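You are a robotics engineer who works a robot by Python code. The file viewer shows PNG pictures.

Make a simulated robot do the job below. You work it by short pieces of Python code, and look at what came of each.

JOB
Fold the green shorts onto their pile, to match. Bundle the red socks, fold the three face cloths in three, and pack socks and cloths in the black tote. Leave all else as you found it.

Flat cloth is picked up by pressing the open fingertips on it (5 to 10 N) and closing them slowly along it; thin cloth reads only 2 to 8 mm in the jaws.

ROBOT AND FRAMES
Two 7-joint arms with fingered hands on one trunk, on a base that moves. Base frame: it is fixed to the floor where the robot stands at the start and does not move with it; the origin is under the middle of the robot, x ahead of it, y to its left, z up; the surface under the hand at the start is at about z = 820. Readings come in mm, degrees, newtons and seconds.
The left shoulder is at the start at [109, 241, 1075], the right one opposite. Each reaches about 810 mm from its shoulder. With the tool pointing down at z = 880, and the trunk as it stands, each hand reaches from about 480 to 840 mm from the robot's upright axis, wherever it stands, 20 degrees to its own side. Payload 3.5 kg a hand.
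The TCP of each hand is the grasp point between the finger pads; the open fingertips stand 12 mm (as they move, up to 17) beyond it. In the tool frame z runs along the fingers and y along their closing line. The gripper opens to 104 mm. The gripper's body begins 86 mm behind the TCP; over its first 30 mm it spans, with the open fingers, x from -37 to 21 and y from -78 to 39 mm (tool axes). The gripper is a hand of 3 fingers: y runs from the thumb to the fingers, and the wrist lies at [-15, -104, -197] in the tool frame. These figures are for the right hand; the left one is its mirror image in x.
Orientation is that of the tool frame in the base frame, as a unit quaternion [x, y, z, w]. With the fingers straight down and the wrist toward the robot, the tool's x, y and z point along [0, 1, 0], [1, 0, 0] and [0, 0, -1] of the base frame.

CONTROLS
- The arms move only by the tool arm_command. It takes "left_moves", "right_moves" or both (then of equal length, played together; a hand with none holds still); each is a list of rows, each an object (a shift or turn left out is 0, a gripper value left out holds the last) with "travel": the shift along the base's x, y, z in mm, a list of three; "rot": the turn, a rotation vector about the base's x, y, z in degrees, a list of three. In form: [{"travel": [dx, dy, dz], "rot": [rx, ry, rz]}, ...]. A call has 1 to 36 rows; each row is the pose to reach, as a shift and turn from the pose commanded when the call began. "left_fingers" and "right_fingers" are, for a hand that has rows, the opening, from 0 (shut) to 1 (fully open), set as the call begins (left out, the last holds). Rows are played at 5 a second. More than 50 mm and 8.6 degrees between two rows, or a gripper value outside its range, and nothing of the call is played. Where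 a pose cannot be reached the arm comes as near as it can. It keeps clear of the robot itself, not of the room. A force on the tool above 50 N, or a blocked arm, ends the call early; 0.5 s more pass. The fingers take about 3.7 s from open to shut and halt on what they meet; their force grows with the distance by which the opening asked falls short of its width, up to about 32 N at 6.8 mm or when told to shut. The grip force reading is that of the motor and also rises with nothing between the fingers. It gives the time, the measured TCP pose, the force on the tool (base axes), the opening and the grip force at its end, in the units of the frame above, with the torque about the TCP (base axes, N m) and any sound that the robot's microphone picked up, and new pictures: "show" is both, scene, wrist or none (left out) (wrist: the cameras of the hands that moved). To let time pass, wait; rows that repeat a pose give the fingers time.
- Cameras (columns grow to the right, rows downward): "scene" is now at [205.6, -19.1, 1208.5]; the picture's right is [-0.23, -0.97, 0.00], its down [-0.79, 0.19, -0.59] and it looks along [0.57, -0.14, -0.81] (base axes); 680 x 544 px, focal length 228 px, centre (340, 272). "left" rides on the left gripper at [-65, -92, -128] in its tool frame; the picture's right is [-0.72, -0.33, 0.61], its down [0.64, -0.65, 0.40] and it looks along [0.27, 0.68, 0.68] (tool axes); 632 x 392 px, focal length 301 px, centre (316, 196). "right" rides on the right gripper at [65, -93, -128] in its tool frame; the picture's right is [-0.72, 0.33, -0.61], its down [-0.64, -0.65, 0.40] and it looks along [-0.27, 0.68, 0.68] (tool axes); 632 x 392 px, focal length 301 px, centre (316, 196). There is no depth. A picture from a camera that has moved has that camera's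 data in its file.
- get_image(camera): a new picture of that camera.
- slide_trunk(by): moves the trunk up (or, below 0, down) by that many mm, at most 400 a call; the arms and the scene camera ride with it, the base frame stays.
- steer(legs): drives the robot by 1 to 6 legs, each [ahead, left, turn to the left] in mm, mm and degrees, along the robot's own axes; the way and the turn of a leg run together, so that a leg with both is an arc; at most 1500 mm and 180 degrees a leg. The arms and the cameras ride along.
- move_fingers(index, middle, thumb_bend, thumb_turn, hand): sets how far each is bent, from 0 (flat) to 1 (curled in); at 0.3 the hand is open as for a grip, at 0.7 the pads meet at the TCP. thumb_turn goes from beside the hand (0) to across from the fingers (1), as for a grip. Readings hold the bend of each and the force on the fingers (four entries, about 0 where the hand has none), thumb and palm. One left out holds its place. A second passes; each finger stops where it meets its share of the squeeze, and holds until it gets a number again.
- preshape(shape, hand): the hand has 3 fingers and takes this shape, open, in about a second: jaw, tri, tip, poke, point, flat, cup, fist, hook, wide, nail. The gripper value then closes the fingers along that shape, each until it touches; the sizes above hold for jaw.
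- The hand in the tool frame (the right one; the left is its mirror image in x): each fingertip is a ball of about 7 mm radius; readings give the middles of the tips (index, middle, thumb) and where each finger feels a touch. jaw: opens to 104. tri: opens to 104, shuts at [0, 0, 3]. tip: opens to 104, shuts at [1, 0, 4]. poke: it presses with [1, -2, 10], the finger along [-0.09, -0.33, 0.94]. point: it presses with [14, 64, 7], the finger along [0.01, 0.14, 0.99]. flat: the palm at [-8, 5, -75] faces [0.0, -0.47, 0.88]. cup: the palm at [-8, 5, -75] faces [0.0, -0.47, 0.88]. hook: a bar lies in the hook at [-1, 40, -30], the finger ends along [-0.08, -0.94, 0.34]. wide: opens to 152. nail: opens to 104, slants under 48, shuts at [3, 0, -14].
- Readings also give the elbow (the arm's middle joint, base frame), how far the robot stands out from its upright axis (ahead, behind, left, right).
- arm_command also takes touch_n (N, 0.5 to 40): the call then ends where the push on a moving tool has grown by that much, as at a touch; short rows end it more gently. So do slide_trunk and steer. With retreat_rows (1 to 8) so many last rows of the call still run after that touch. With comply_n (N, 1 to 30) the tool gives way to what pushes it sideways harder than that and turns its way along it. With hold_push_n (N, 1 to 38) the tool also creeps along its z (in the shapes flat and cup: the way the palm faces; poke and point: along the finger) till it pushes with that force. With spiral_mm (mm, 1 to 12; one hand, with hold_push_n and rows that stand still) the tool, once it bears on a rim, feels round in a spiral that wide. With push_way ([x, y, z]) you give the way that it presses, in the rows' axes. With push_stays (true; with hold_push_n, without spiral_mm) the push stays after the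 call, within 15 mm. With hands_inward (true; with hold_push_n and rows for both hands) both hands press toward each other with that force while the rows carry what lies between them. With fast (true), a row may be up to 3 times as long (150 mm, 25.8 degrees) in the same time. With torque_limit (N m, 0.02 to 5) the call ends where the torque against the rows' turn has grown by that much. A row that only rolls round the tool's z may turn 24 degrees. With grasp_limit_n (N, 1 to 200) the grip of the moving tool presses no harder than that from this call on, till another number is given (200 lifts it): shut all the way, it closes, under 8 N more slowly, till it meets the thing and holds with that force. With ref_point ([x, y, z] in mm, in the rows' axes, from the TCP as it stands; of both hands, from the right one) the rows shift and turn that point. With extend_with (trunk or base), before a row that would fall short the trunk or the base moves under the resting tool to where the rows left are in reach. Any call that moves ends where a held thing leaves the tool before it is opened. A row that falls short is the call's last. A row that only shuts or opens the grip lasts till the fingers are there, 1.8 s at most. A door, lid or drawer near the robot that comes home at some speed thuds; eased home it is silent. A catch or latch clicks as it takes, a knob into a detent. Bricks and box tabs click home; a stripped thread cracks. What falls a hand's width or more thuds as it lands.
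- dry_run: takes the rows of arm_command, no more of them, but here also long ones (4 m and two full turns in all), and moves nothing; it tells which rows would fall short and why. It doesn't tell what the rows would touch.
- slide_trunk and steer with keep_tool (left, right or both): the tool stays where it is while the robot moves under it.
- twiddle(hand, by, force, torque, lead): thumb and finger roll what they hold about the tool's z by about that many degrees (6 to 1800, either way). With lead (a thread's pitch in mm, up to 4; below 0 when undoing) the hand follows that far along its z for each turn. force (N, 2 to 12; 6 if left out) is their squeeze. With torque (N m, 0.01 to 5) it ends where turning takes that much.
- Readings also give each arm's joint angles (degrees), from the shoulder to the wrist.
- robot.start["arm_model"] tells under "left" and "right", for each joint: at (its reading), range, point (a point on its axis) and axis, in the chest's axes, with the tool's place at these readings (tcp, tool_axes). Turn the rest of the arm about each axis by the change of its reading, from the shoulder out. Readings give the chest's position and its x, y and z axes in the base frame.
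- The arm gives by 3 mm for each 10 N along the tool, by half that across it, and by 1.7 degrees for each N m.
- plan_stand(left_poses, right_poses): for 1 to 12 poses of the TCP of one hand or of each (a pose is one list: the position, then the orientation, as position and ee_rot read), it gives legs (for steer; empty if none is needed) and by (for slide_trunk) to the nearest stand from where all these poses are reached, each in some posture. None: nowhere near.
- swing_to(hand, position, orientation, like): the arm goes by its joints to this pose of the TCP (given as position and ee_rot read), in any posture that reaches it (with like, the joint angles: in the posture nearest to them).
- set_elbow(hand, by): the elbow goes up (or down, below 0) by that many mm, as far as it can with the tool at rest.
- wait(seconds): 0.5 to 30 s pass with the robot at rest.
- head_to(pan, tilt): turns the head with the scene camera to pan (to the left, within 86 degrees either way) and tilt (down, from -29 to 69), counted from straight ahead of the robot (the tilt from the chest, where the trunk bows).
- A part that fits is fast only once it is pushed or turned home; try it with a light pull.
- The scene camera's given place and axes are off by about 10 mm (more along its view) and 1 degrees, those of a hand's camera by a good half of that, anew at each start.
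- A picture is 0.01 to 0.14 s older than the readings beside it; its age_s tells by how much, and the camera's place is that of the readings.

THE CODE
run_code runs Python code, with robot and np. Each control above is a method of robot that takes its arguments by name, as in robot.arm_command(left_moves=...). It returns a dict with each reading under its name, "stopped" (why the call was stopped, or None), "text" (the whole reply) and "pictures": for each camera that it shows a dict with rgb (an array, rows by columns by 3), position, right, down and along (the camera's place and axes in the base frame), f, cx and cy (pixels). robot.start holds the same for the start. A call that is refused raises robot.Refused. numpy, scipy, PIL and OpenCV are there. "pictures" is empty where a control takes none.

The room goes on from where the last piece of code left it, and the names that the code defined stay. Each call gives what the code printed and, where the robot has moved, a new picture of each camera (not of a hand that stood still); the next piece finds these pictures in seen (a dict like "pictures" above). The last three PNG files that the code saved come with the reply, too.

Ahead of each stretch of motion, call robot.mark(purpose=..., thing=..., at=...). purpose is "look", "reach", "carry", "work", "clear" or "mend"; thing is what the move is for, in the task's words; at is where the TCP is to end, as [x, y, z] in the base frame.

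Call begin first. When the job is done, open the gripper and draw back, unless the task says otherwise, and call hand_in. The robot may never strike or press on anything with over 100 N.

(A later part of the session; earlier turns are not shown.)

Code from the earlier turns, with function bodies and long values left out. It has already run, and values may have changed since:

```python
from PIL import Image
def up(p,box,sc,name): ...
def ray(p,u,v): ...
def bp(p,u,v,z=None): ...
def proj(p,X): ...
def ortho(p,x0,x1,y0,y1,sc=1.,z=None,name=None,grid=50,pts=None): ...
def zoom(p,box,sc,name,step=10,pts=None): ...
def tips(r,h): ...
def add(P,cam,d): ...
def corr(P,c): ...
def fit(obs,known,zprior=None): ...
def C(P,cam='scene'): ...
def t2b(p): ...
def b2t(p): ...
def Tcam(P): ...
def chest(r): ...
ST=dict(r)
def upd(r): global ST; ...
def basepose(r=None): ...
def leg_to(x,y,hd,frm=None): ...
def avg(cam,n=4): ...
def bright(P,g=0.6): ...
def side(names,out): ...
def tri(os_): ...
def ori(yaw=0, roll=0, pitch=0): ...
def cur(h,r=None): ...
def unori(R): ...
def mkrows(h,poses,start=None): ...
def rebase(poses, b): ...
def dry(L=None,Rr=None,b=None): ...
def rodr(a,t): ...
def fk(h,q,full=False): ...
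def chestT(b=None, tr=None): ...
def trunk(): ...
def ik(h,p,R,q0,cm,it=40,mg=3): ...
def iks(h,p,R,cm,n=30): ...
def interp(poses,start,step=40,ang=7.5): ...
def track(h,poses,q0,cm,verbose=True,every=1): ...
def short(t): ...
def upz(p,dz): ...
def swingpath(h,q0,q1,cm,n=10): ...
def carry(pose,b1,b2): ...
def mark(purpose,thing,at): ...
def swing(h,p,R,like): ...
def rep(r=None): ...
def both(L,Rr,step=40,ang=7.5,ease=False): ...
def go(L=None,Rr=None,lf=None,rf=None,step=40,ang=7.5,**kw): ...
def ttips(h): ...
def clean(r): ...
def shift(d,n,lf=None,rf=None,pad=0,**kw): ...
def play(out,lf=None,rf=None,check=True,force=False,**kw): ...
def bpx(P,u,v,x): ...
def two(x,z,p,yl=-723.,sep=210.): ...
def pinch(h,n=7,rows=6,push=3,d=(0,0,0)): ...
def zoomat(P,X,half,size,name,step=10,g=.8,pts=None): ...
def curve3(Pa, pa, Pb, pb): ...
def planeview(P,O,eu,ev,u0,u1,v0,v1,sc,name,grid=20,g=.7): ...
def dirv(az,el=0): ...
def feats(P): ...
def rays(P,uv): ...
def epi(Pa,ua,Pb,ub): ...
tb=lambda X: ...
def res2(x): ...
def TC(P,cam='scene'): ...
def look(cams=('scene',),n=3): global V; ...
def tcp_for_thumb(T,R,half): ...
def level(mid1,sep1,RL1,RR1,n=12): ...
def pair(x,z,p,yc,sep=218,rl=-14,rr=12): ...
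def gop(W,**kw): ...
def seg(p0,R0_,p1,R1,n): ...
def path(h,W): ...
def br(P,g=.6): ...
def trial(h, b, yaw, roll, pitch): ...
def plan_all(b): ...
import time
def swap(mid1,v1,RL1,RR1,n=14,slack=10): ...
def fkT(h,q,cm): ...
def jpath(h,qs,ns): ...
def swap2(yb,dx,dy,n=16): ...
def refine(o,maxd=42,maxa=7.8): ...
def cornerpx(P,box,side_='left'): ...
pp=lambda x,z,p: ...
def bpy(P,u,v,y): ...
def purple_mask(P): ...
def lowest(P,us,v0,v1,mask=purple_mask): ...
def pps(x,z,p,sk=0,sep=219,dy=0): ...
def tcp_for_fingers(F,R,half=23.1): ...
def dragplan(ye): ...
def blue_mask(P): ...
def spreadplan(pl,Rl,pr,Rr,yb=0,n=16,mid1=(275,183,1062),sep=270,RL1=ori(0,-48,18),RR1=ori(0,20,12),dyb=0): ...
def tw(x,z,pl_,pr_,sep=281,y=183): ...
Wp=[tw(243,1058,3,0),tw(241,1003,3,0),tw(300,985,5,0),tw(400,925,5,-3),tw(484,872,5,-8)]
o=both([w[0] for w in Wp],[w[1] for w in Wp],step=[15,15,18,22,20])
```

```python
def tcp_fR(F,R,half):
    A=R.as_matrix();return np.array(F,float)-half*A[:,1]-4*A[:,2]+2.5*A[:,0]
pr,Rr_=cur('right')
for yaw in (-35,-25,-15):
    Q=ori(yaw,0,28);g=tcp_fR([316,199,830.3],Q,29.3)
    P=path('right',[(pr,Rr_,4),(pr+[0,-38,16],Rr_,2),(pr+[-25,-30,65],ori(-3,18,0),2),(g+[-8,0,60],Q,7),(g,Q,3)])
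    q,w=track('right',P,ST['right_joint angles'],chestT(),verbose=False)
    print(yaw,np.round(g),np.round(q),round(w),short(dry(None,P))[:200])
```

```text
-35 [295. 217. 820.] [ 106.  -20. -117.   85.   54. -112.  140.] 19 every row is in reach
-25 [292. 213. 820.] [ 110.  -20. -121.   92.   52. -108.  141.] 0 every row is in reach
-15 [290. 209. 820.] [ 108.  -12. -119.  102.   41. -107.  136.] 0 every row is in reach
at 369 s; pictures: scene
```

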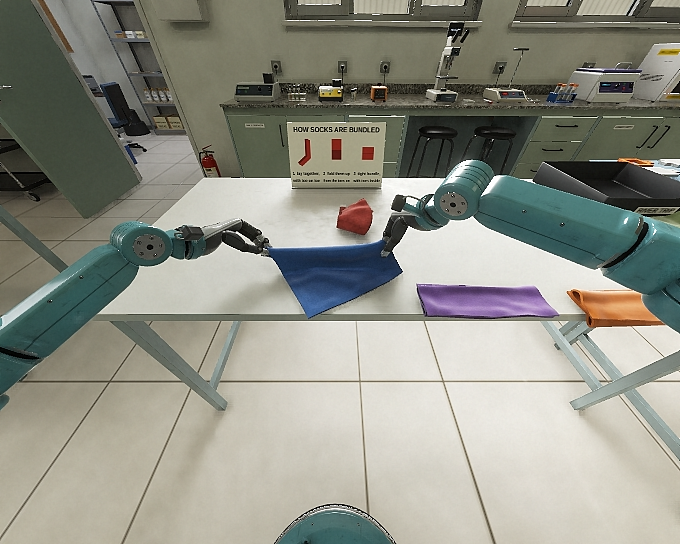

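```python
Q=ori(-22,0,28);g=tcp_fR([316,199,830.3],Q,32.3)
mark('clear','blue face cloth',pr+[-25,-30,65])
P=path('right',[(pr,Rr_,4),(pr+[0,-38,16],Rr_,2),(pr+[-25,-30,65],ori(-3,18,0),2),(g+[-6,0,70],ori(-19,3,24),6),(g+[-4,0,36],Q,2)])
play({'right':P[:8]},rf=.48)
mark('reach','blue face cloth',g)
play({'right':P[8:]})
rep()
look(('scene','right'),n=2)
zoom(br(V['right'],.8),(160,140,420,392),4,'c.png',step=20)
ortho(br(V['right'],.8),240,380,140,280,6,z=826,name='o.png',grid=20)
```

```text
left [436.5 323.6 871.9] [  0.1 -45.2   8. ] w 0.0 gf 32.2 F [ 0.8 -1.2  0.4] q [ 59.  43. -40.  93.  70. -44.  40.] elb [ 69. 594. 929.]
right [284.7 213.  854.9] [-22.    0.3  28.1] w 50.8 gf 0.0 F [0.3 0.  1.6] q [ 108.  -14. -112.   99.   45. -115.  134.] elb [ 180.   20. 1087.]
base [-214.   158.7    0.6] trunk [  87.7 1083.4   14.3] [-178.0, 576.0] clock 374.7
at 375 s; pictures: scene, right, c.png, o.png
```

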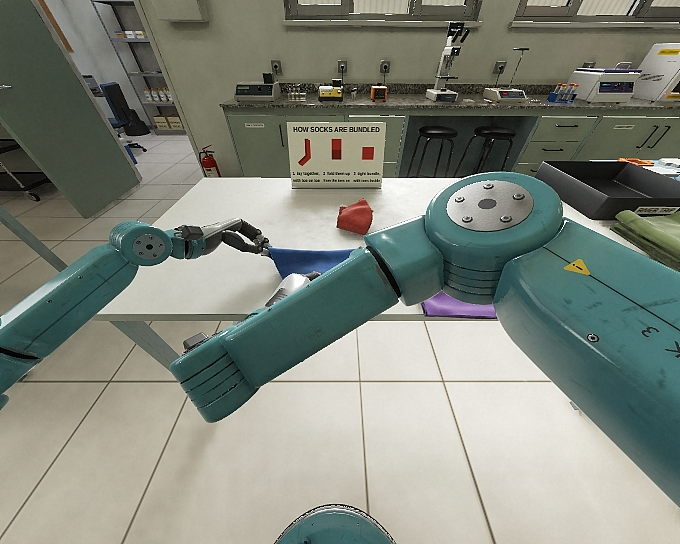

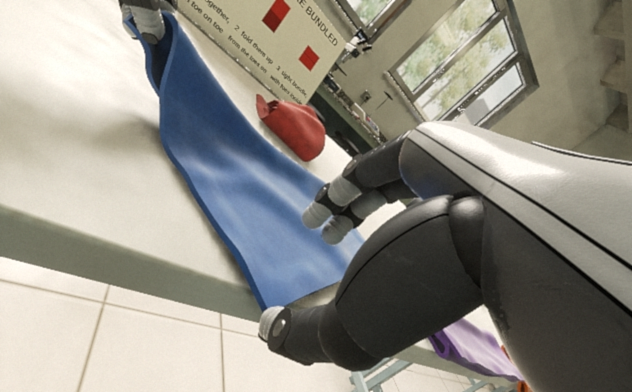

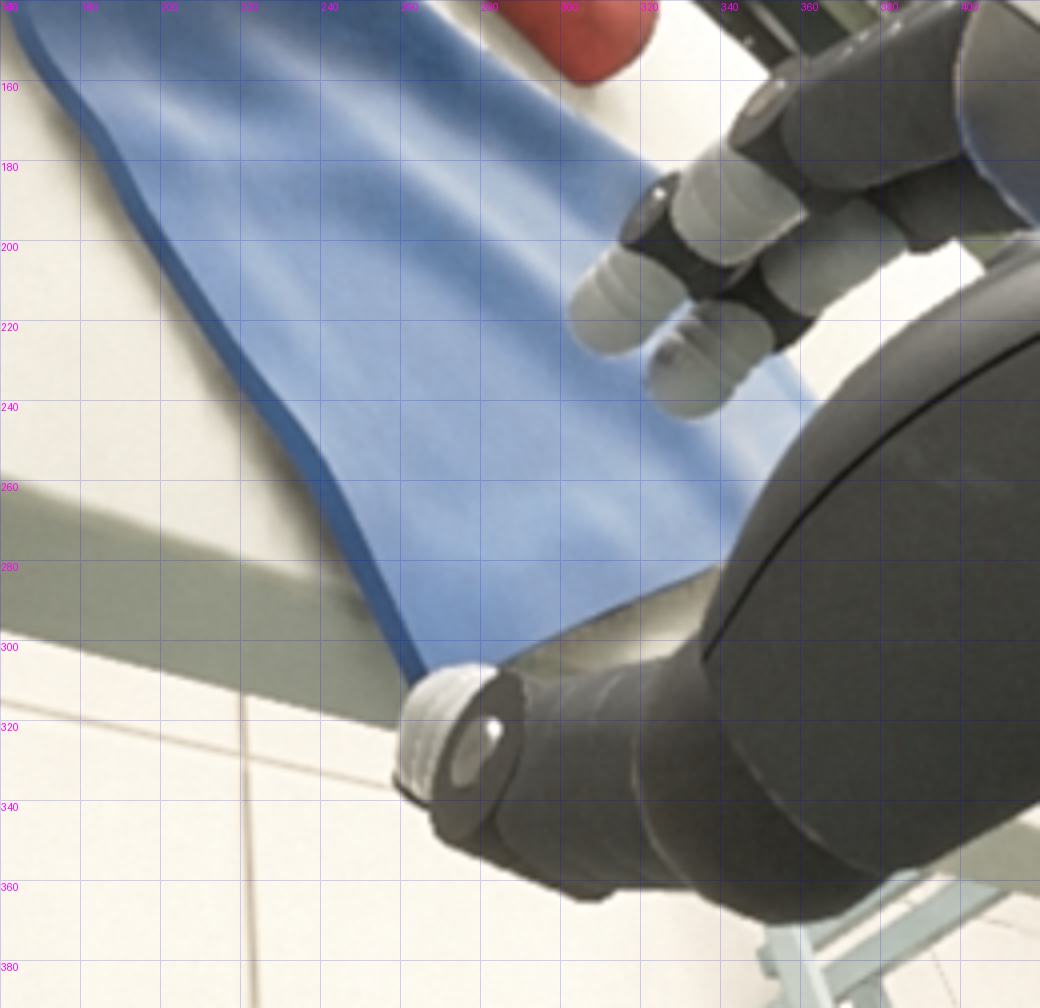

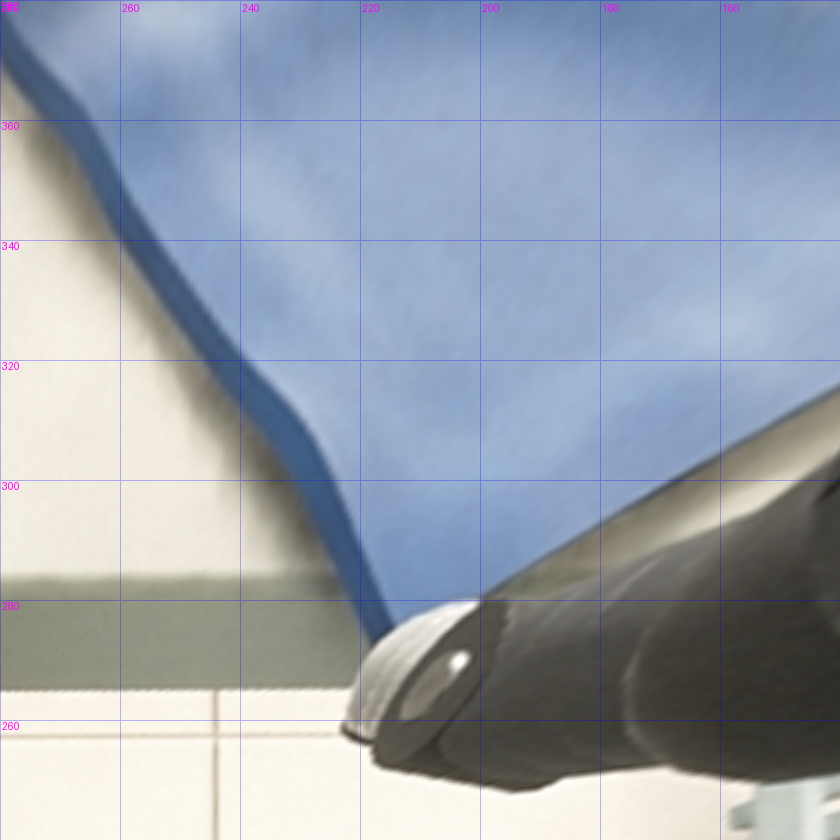

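```python
Q=ori(-21,0,28);g=tcp_fR([314,198,828.8],Q,32.7)
P=path('right',[(g+[0,0,8],Q,2),(g,Q,2),(g,Q,1),(g+[-16,4,0],Q,3)])
play({'right':P})
print(ttips('right'),b2t(ST['right_ft_force']));rep()
look(('right',),n=2)
zoom(br(V['right'],.8),(180,160,400,380),4.5,'c.png',step=20)
Rc=V['right'];print(Rc['position'])
```

```text
[[300.9 209.4 830.2]
 [295.2 193.4 829.6]
 [244.  225.2 798.7]] [0.9 0.5 3.2]
left [436.5 323.9 872.4] [  0.1 -45.2   8.1] w 0.0 gf 32.0 F [ 0.6 -1.2  0.7] q [ 59.  43. -40.  93.  70. -44.  40.] elb [ 69. 594. 930.]
right [270.1 214.8 817.7] [-21.2  -0.2  28.3] w 50.4 gf 0.0 F [0.9 0.5 3.2] q [ 103.  -16. -116.   98.   42. -115.  137.] elb [ 177.   30. 1061.]
base [-214.   158.7    0.6] trunk [  87.2 1084.4   14.2] [-178.0, 576.0] clock 377.3
[167.5 323.  888.2]
at 377 s; pictures: scene, right, c.png
```

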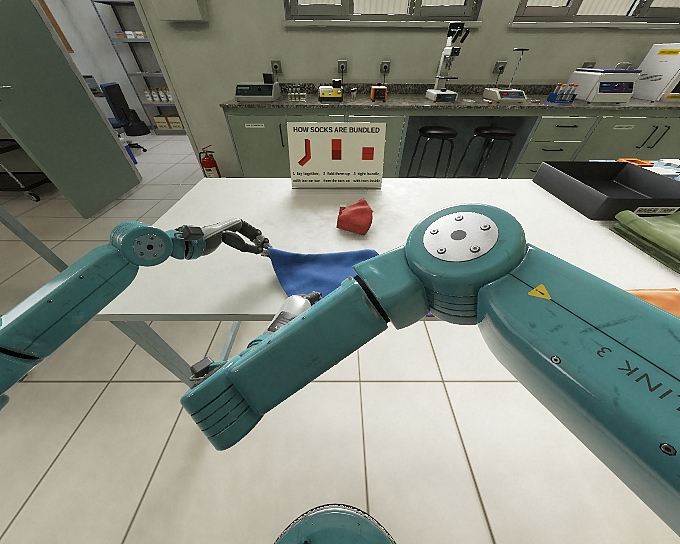

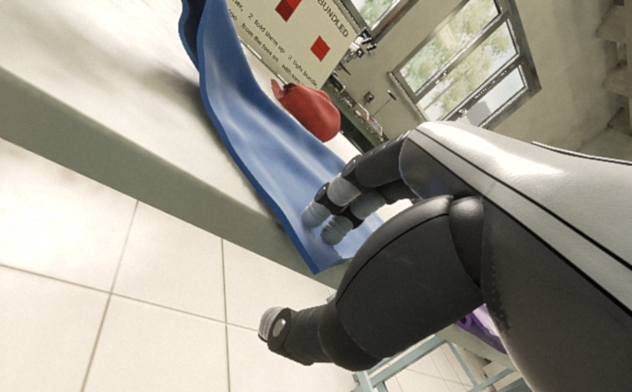

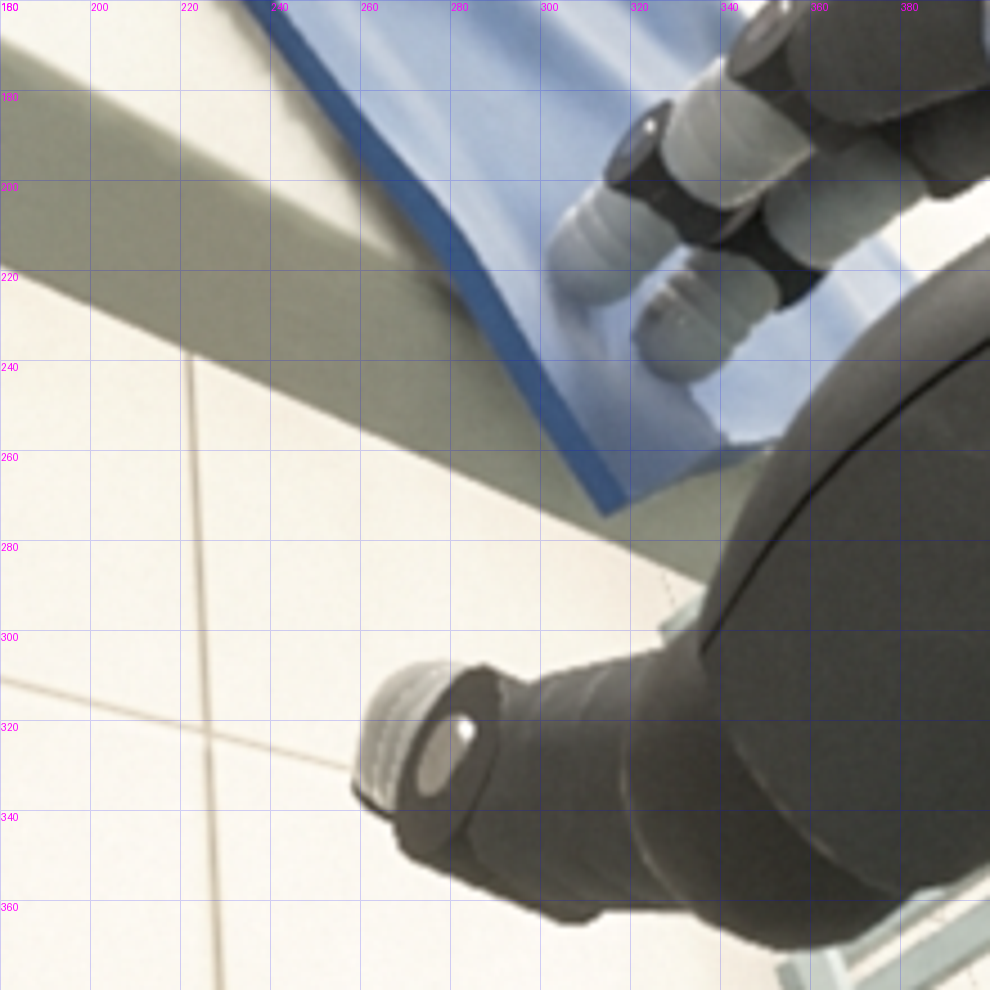

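```python
print([np.round(bp(Rc,316,273,z)) for z in (818,822,826)])
d_=np.array([np.cos(np.radians(-21)),np.sin(np.radians(-21)),0]);p0,R0_=cur('right')
p1=p0+15.5*d_+[0,0,11.5]
play({'right':path('right',[(p1,R0_,9),(p1+[0,0,2],R0_,1),(p1+[0,0,14],R0_,3),(p1+[0,0,14],R0_,1)])},rf=0)
print(ST['right_gripper_force'],ST['right_width'],ttips('right'),b2t(ST['right_ft_force']))
look(('right',),n=1)
zoom(br(V['right'],.8),(180,160,400,380),4.5,'c.png',step=20)
```

```text
[array([267., 205., 818.]), array([262., 212., 822.]), array([256., 218., 826.])]
32.3 0.0 [[291.1 215.  839.3]
 [284.2 199.3 839.7]
 [279.9 211.5 834.9]] [0.5 0.1 1.2]
at 381 s; pictures: scene, right, c.png
```

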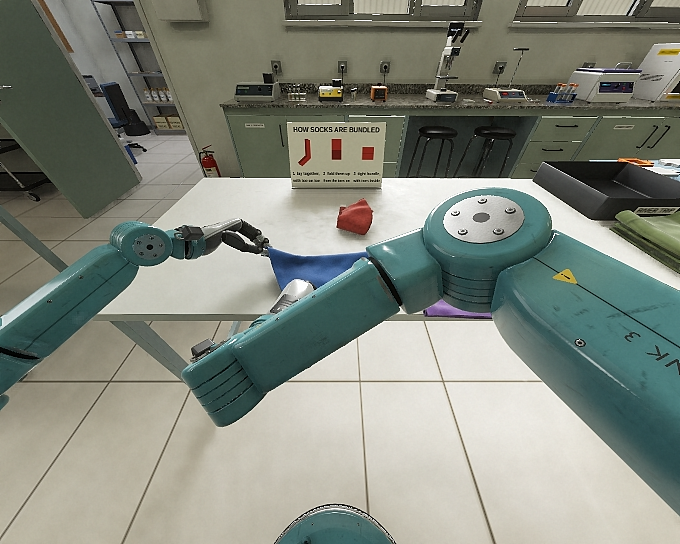

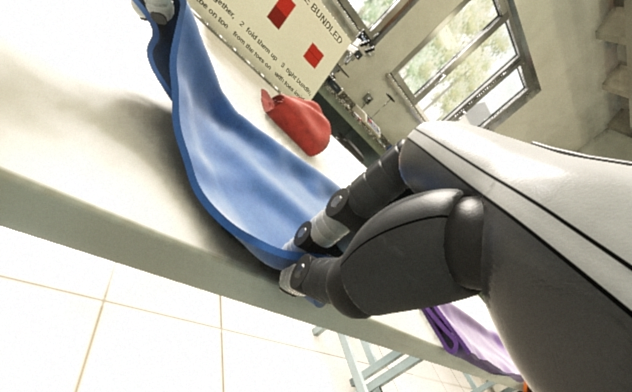

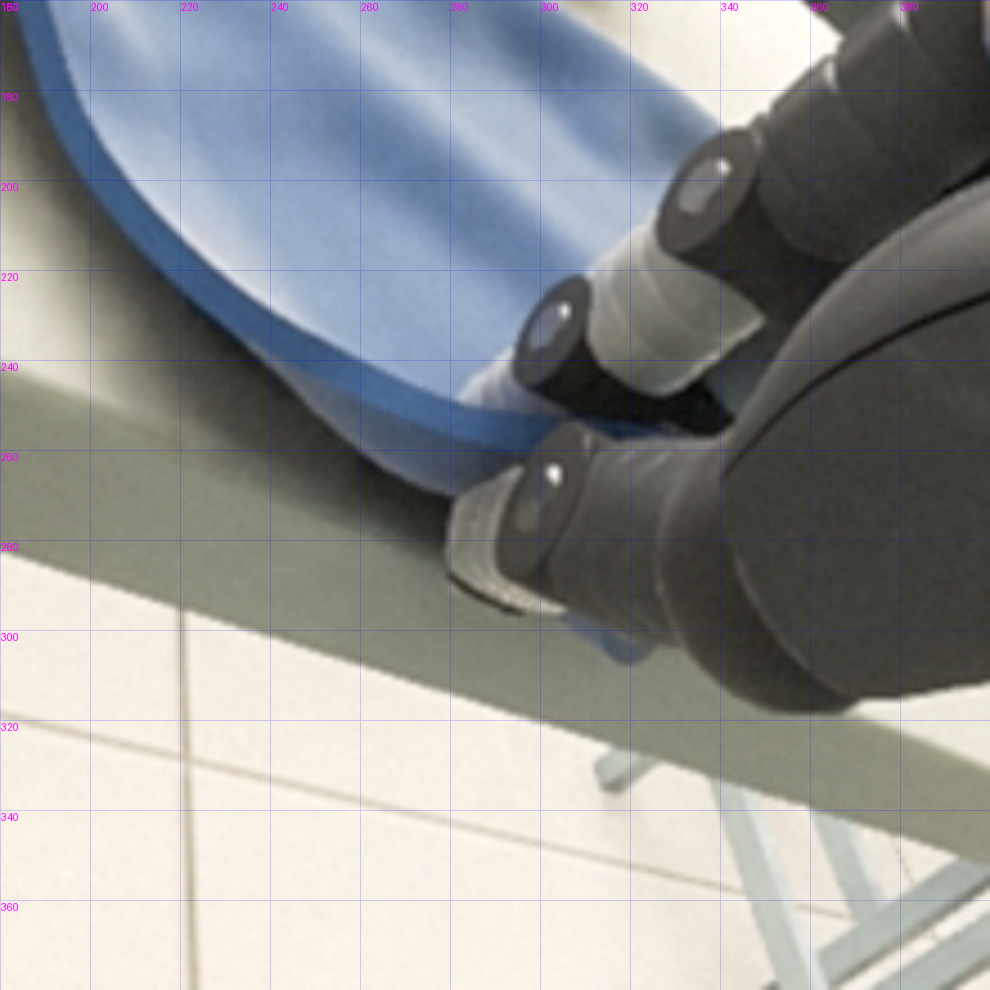

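```python
o=refine(level([385,168,1112],215,ori(0,-13,22),ori(0,24,22),15))
mark('carry','blue face cloth',o['left'][-1][0])
play(o)
rep()
time.sleep(2)
look(('scene','left','right'),n=1)
zoom(br(V['scene'],.7),(220,110,460,330),4.5,'a.png',step=20)
```

```text
left [ 385.5  275.6 1111.8] [  0.1 -13.1  21.9] w 0.0 gf 31.8 F [ 0.  -1.4  0.1] q [ 98.  32. -48. 112.  47. -93.  62.] elb [ 156.  545. 1073.]
right [ 385.    60.1 1112.5] [ 0.5 23.7 22.1] w 0.0 gf 32.0 F [ 0.7 -0.8  0.5] q [126.  47. -86. 114.  62. -61.  82.] elb [ 106. -280. 1167.]
base [-214.1  158.8    0.6] trunk [  87.3 1085.1   14.2] [-178.0, 576.0] clock 384.0
at 386 s; pictures: scene, right, left, a.png
```

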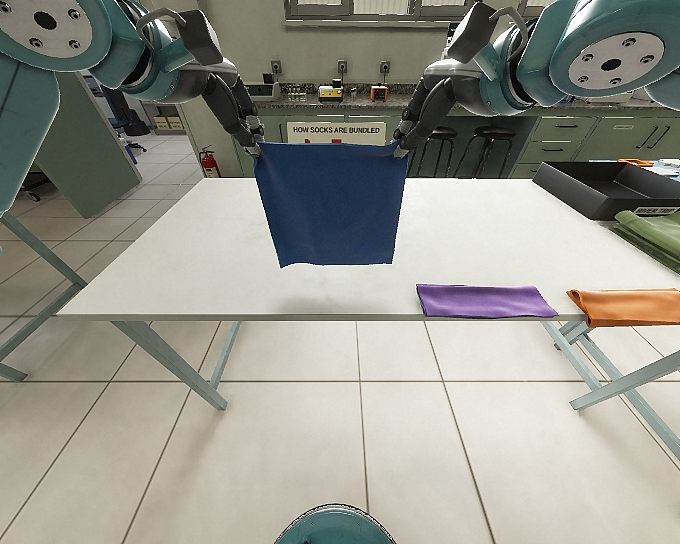

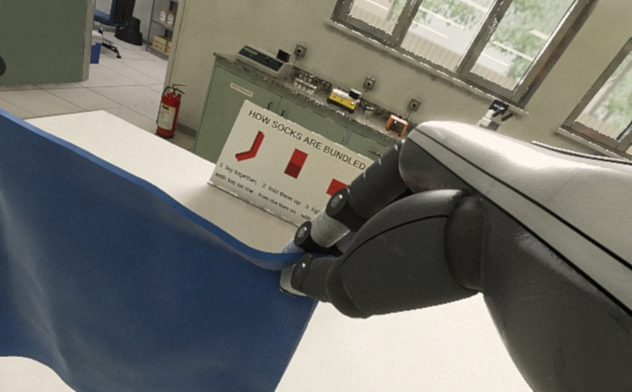

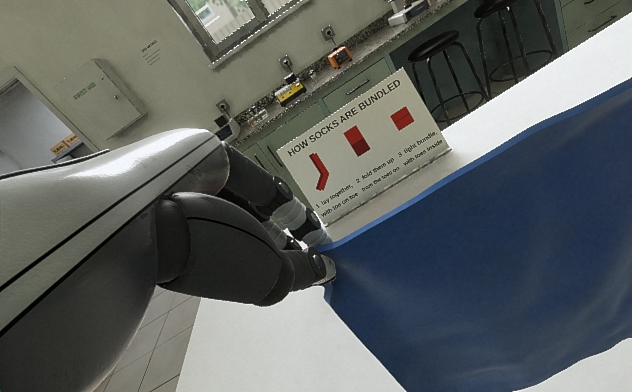

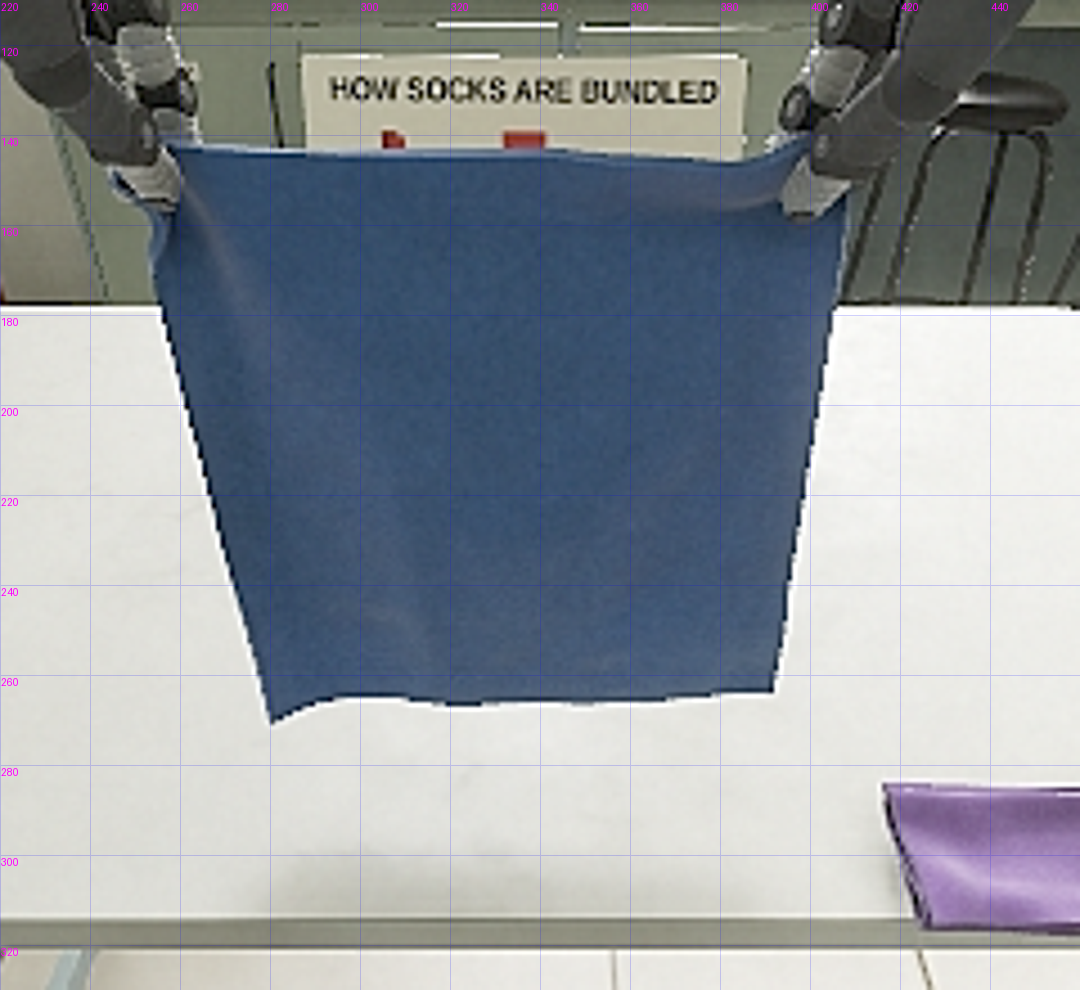

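```python
S=V['scene']
for x in (375,385,395):
    b_=bpx(S,392,264,x);m=bpx(S,340,266.3,x);a=bpx(S,280,271,x-22);print(x,a,m,b_,np.linalg.norm(a-b_))
print('table edge',bp(S,280,314,821.5),bp(S,400,314,821.5))
```

```text
375 [353.  271.9 887.4] [375.  147.5 880.9] [375.   36.  887.8] 236.8978959431616
385 [363.  275.4 878. ] [385.  147.5 871.8] [385.   32.9 878.9] 243.5277885362623
395 [373.  279.  868.5] [395.  147.4 862.8] [395.   29.8 870. ] 250.1604150143049
table edge [292.6 272.2 821.5] [292.8  22.4 821.5]
at 386 s; pictures: none, as the robot has not moved
```

```python
yc=168
def pb(x,z,p,sk=0,sep=216,dy=0):
    (a,Ra),(b,Rb)=pair(x,z,p,yc+dy,sep=sep,rl=-13,rr=20);return ([a[0]+sk,a[1],a[2]],Ra),([b[0]-sk,b[1],b[2]],Rb)
mark('work','blue face cloth',[289,yc+108,1004])
gop([pb(382,1080,10),pb(370,1072,8),pb(337,1060,5),pb(304,1038,5),pb(289,1004,8)],step=[11,8,12,13,13])
look(('scene','left','right'),n=2)
S,Lc,Rc=V['scene'],V['left'],V['right']
zoom(br(S,.5),(230,220,450,340),5,'c.png',step=20)
for uv in lowest(S,(280,305,335,365,392),230,345,mask=blue_mask):
    print(uv,[np.round(bp(S,*uv,z)) for z in (824,840,860)])
```

```text
(280, np.int64(307)) [array([309., 275., 824.]), array([296., 269., 840.]), array([281., 263., 860.])]
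(305, np.int64(308)) [array([306., 221., 824.]), array([294., 218., 840.]), array([278., 215., 860.])]
(335, np.int64(311)) [array([298., 158., 824.]), array([286., 157., 840.]), array([271., 157., 860.])]
(365, np.int64(311)) [array([298.,  95., 824.]), array([286.,  97., 840.]), array([272., 100., 860.])]
(392, np.int64(310)) [array([301.,  38., 824.]), array([289.,  43., 840.]), array([274.,  49., 860.])]
at 391 s; pictures: scene, right, left, c.png
```

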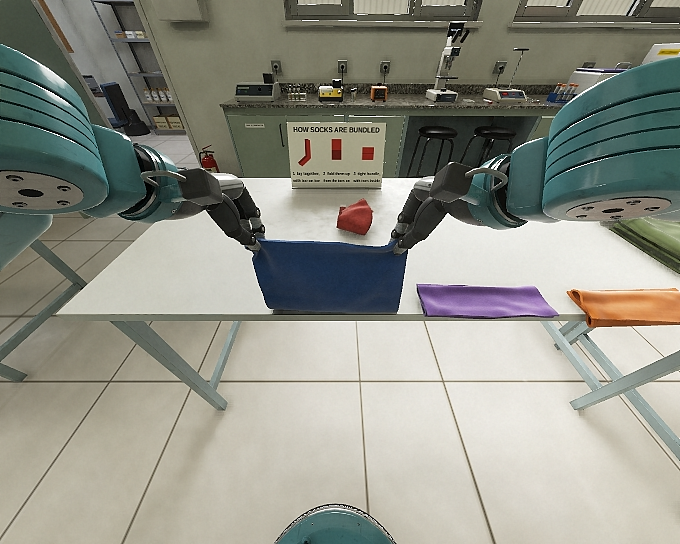

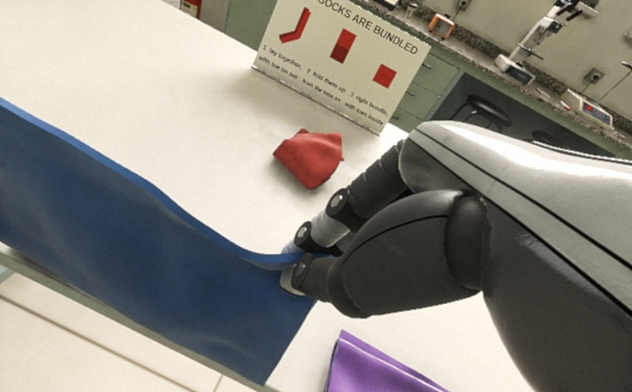

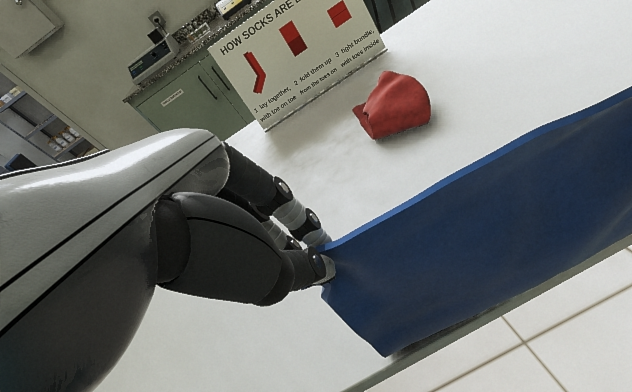

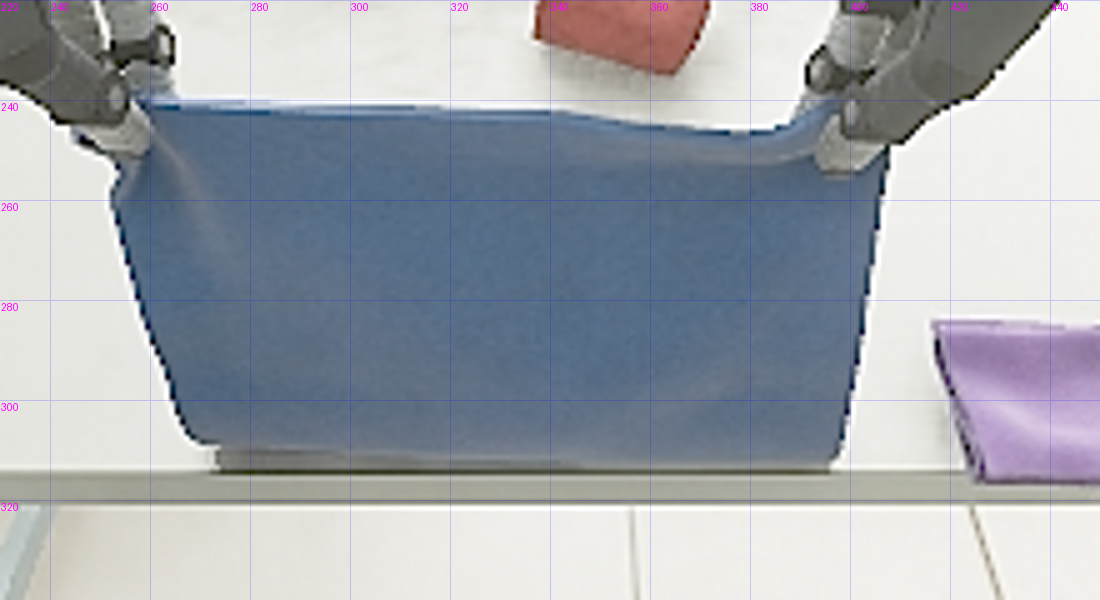

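```python
rep()
assert abs(cur('left')[0][2]-1004)<4 and ST['left_gripper_force']>25 and ST['right_gripper_force']>25
mark('work','blue face cloth',[378,yc+108,920])
gop([pb(375,920,14,3)],step=13)
look(('scene','left','right'),n=2)
S,Lc,Rc=V['scene'],V['left'],V['right']
zoom(br(S,.5),(230,220,450,340),5,'c.png',step=20)
for uv in lowest(S,(280,305,335,365,392),230,345,mask=blue_mask):
    print(uv,[np.round(bp(S,*uv,z)) for z in (824,832)])
```

```text
left [ 288.7  276.4 1004.3] [ -0.  -13.1   7.7] w 0.0 gf 31.9 F [-0.1 -0.6  0.5] q [  90.   40.  -52.  131.   56. -100.   78.] elb [ 132.  577. 1038.]
right [ 288.5   60.4 1003.7] [-0.3 20.3  7.7] w 0.0 gf 32.3 F [ 0.2 -0.3  0.7] q [122.  51. -90. 133.  64. -71.  96.] elb [ 100. -294. 1146.]
base [-214.   158.7    0.6] trunk [  87.3 1084.4   14.2] [-178.0, 576.0] clock 390.1
(280, np.int64(313)) [array([293., 271., 824.]), array([287., 269., 832.])]
(305, np.int64(314)) [array([290., 219., 824.]), array([285., 218., 832.])]
(335, np.int64(315)) [array([288., 158., 824.]), array([282., 157., 832.])]
(365, np.int64(317)) [array([283.,  96., 824.]), array([277.,  98., 832.])]
(392, np.int64(316)) [array([286.,  41., 824.]), array([280.,  43., 832.])]
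at 393 s; pictures: scene, right, left, c.png
```

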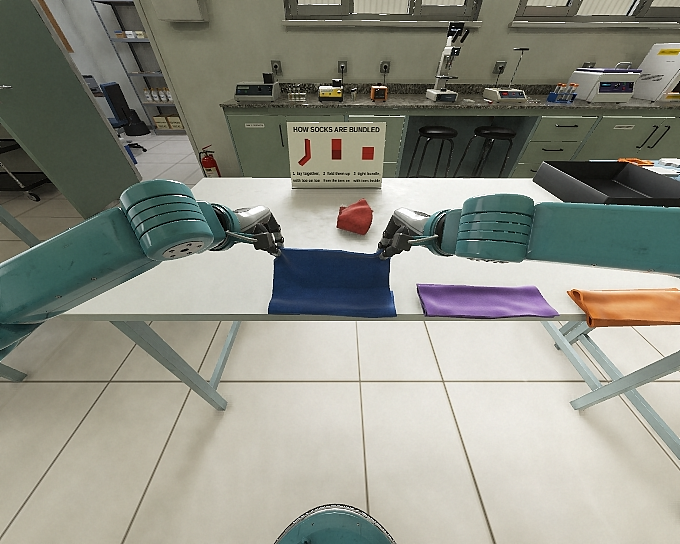

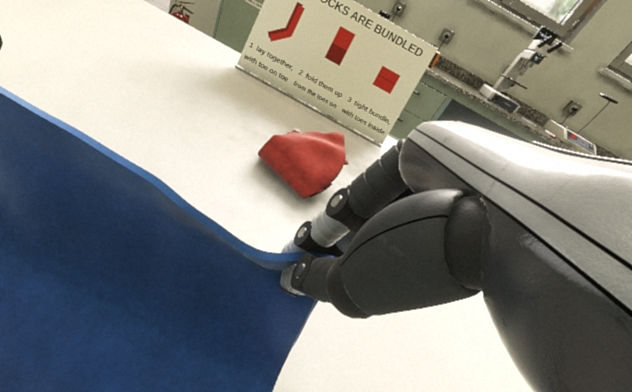

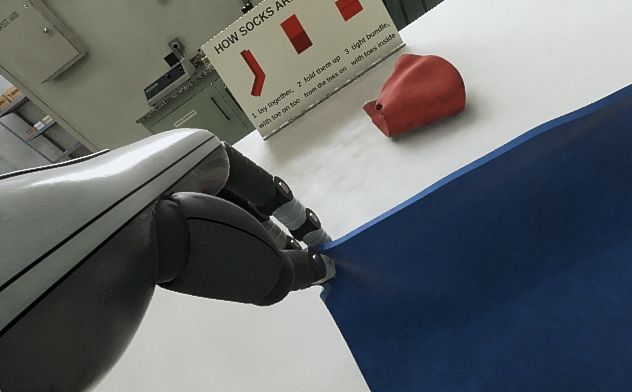

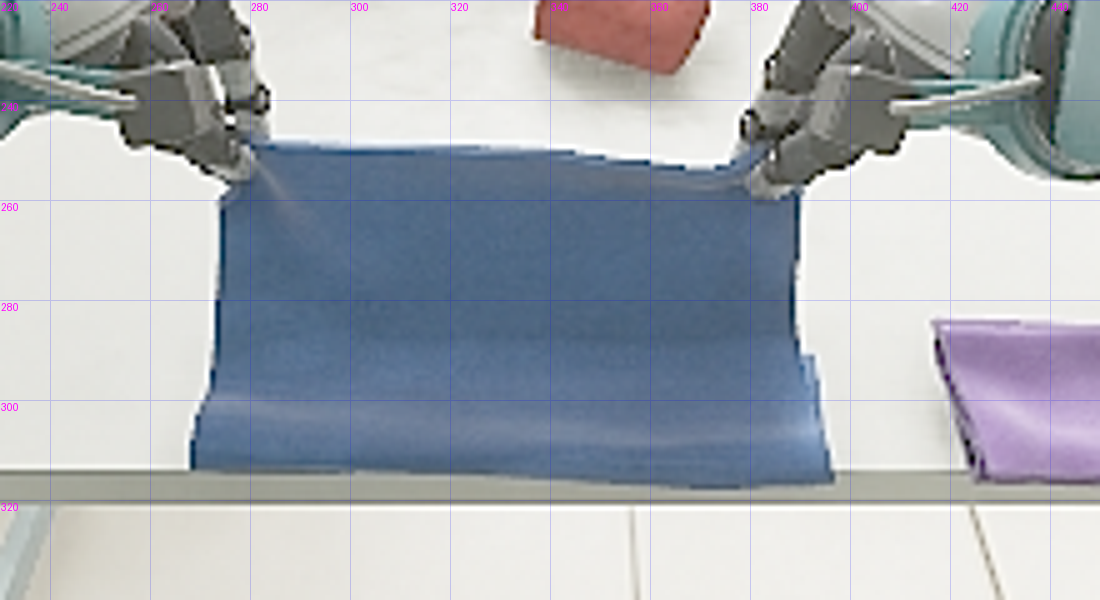

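```python
print('hem R',bp(S,392.5,291.5,827))
mark('work','blue face cloth',[302,yc+105,857])
gop([pb(340,890,26,3,dy=-2),pb(299,857,44,3,dy=-3)],step=13)
rep()
look(('scene','left','right'),n=2)
ortho(br(V['scene'],.6),220,450,-30,370,2.8,z=836,name='o.png')
```

```text
hem R [349.7  29.7 827. ]
left [302.  272.3 857.9] [ -0.1 -13.   44.1] w 0.0 gf 31.6 F [-0.4 -0.4  0. ] q [ 53.  47. -76. 137. -30. -73.  90.] elb [ 35. 604. 909.]
right [295.4  56.9 857.8] [-0.4 20.4 43.9] w 0.0 gf 32.1 F [ 0.9 -1.   0.5] q [  82.   50. -108.  137.  -32.  -77.  115.] elb [  90. -294.  989.]
base [-214.   158.7    0.6] trunk [  87.5 1084.1   14.2] [-178.0, 576.0] clock 395.5
at 396 s; pictures: scene, right, left, o.png
```

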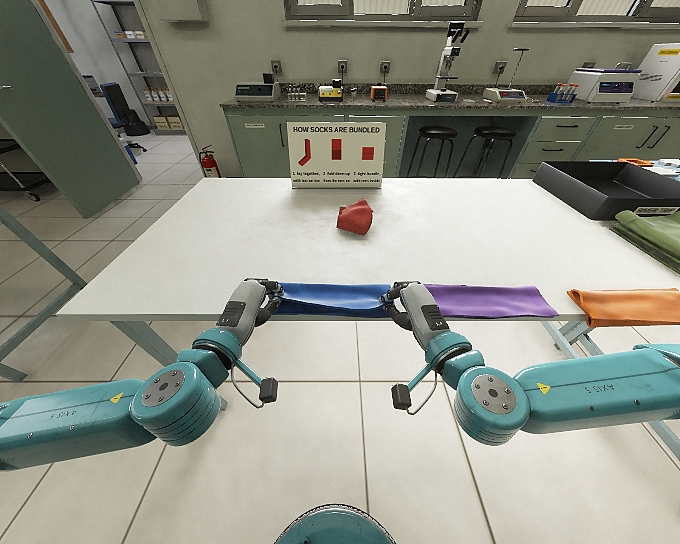

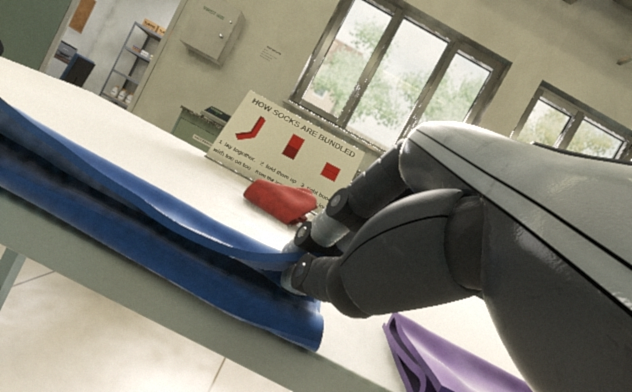

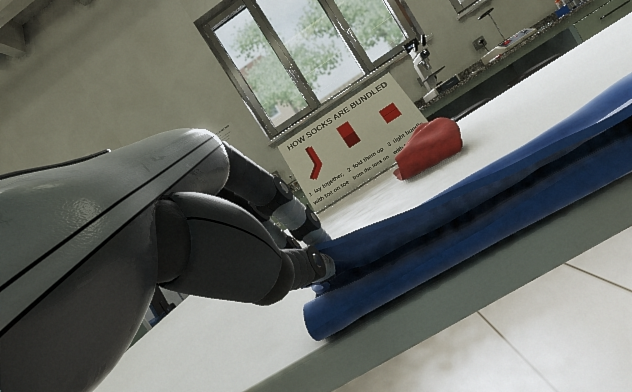

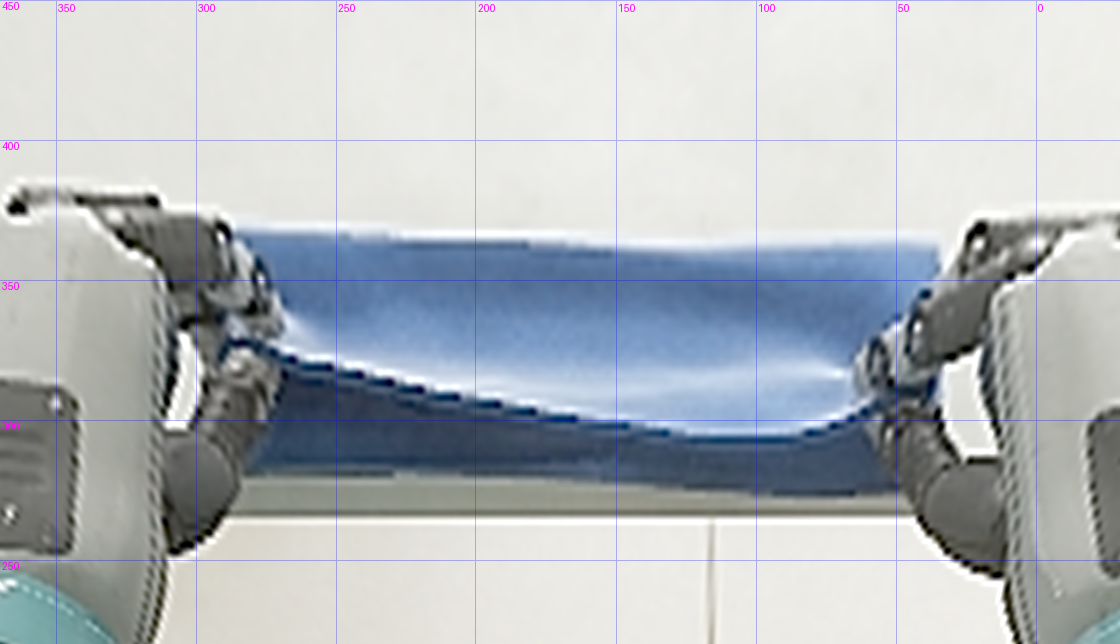

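```python
pl,Rl=cur('left');pr,Rr_=cur('right')
Lp=path('left',[(pl+[-3,0,3],Rl,4),(pl+[-4,18,4],ori(0,-13,43),2),(pl+[-4,43,10],ori(0,-12,40),2),(pl+[5,45,50],ori(0,-8,34),2)])
Rp=path('right',[(pr+[1,0,4],Rr_,4),(pr+[1,-18,4],ori(0,20,43),2),(pr+[2,-41,13],ori(0,18,40),2),(pr+[11,-40,52],ori(0,12,34),2)])
mark('clear','blue face cloth',Lp[-1][0])
play({'left':Lp,'right':Rp},lf=.22,rf=.22)
rep()
look(('scene','left','right'),n=3)
ortho(br(V['scene'],.6),220,450,-30,370,2.8,z=836,name='o.png',grid=20)
side_=np.concatenate([br(V['left'],.6)['rgb'],br(V['right'],.8)['rgb']],1).astype(np.uint8);Image.fromarray(side_).save('w.png')
```

```text
left [307.1 317.5 907.6] [ 0.2 -8.1 34.2] w 24.1 gf 0.0 F [ 0.4 -0.4 -0.9] q [ 65.  54. -66. 144.   0. -81.  81.] elb [ 51. 629. 961.]
right [308.   16.9 908.7] [ 0.3 11.9 33.9] w 24.5 gf 0.0 F [ 0.2 -0.5  0.9] q [  98.   56. -103.  144.    1.  -78.  105.] elb [  87. -314. 1053.]
base [-214.   158.7    0.6] trunk [  87.6 1083.9   14.2] [-178.0, 576.0] clock 398.3
at 398 s; pictures: scene, right, left, o.png, w.png
```

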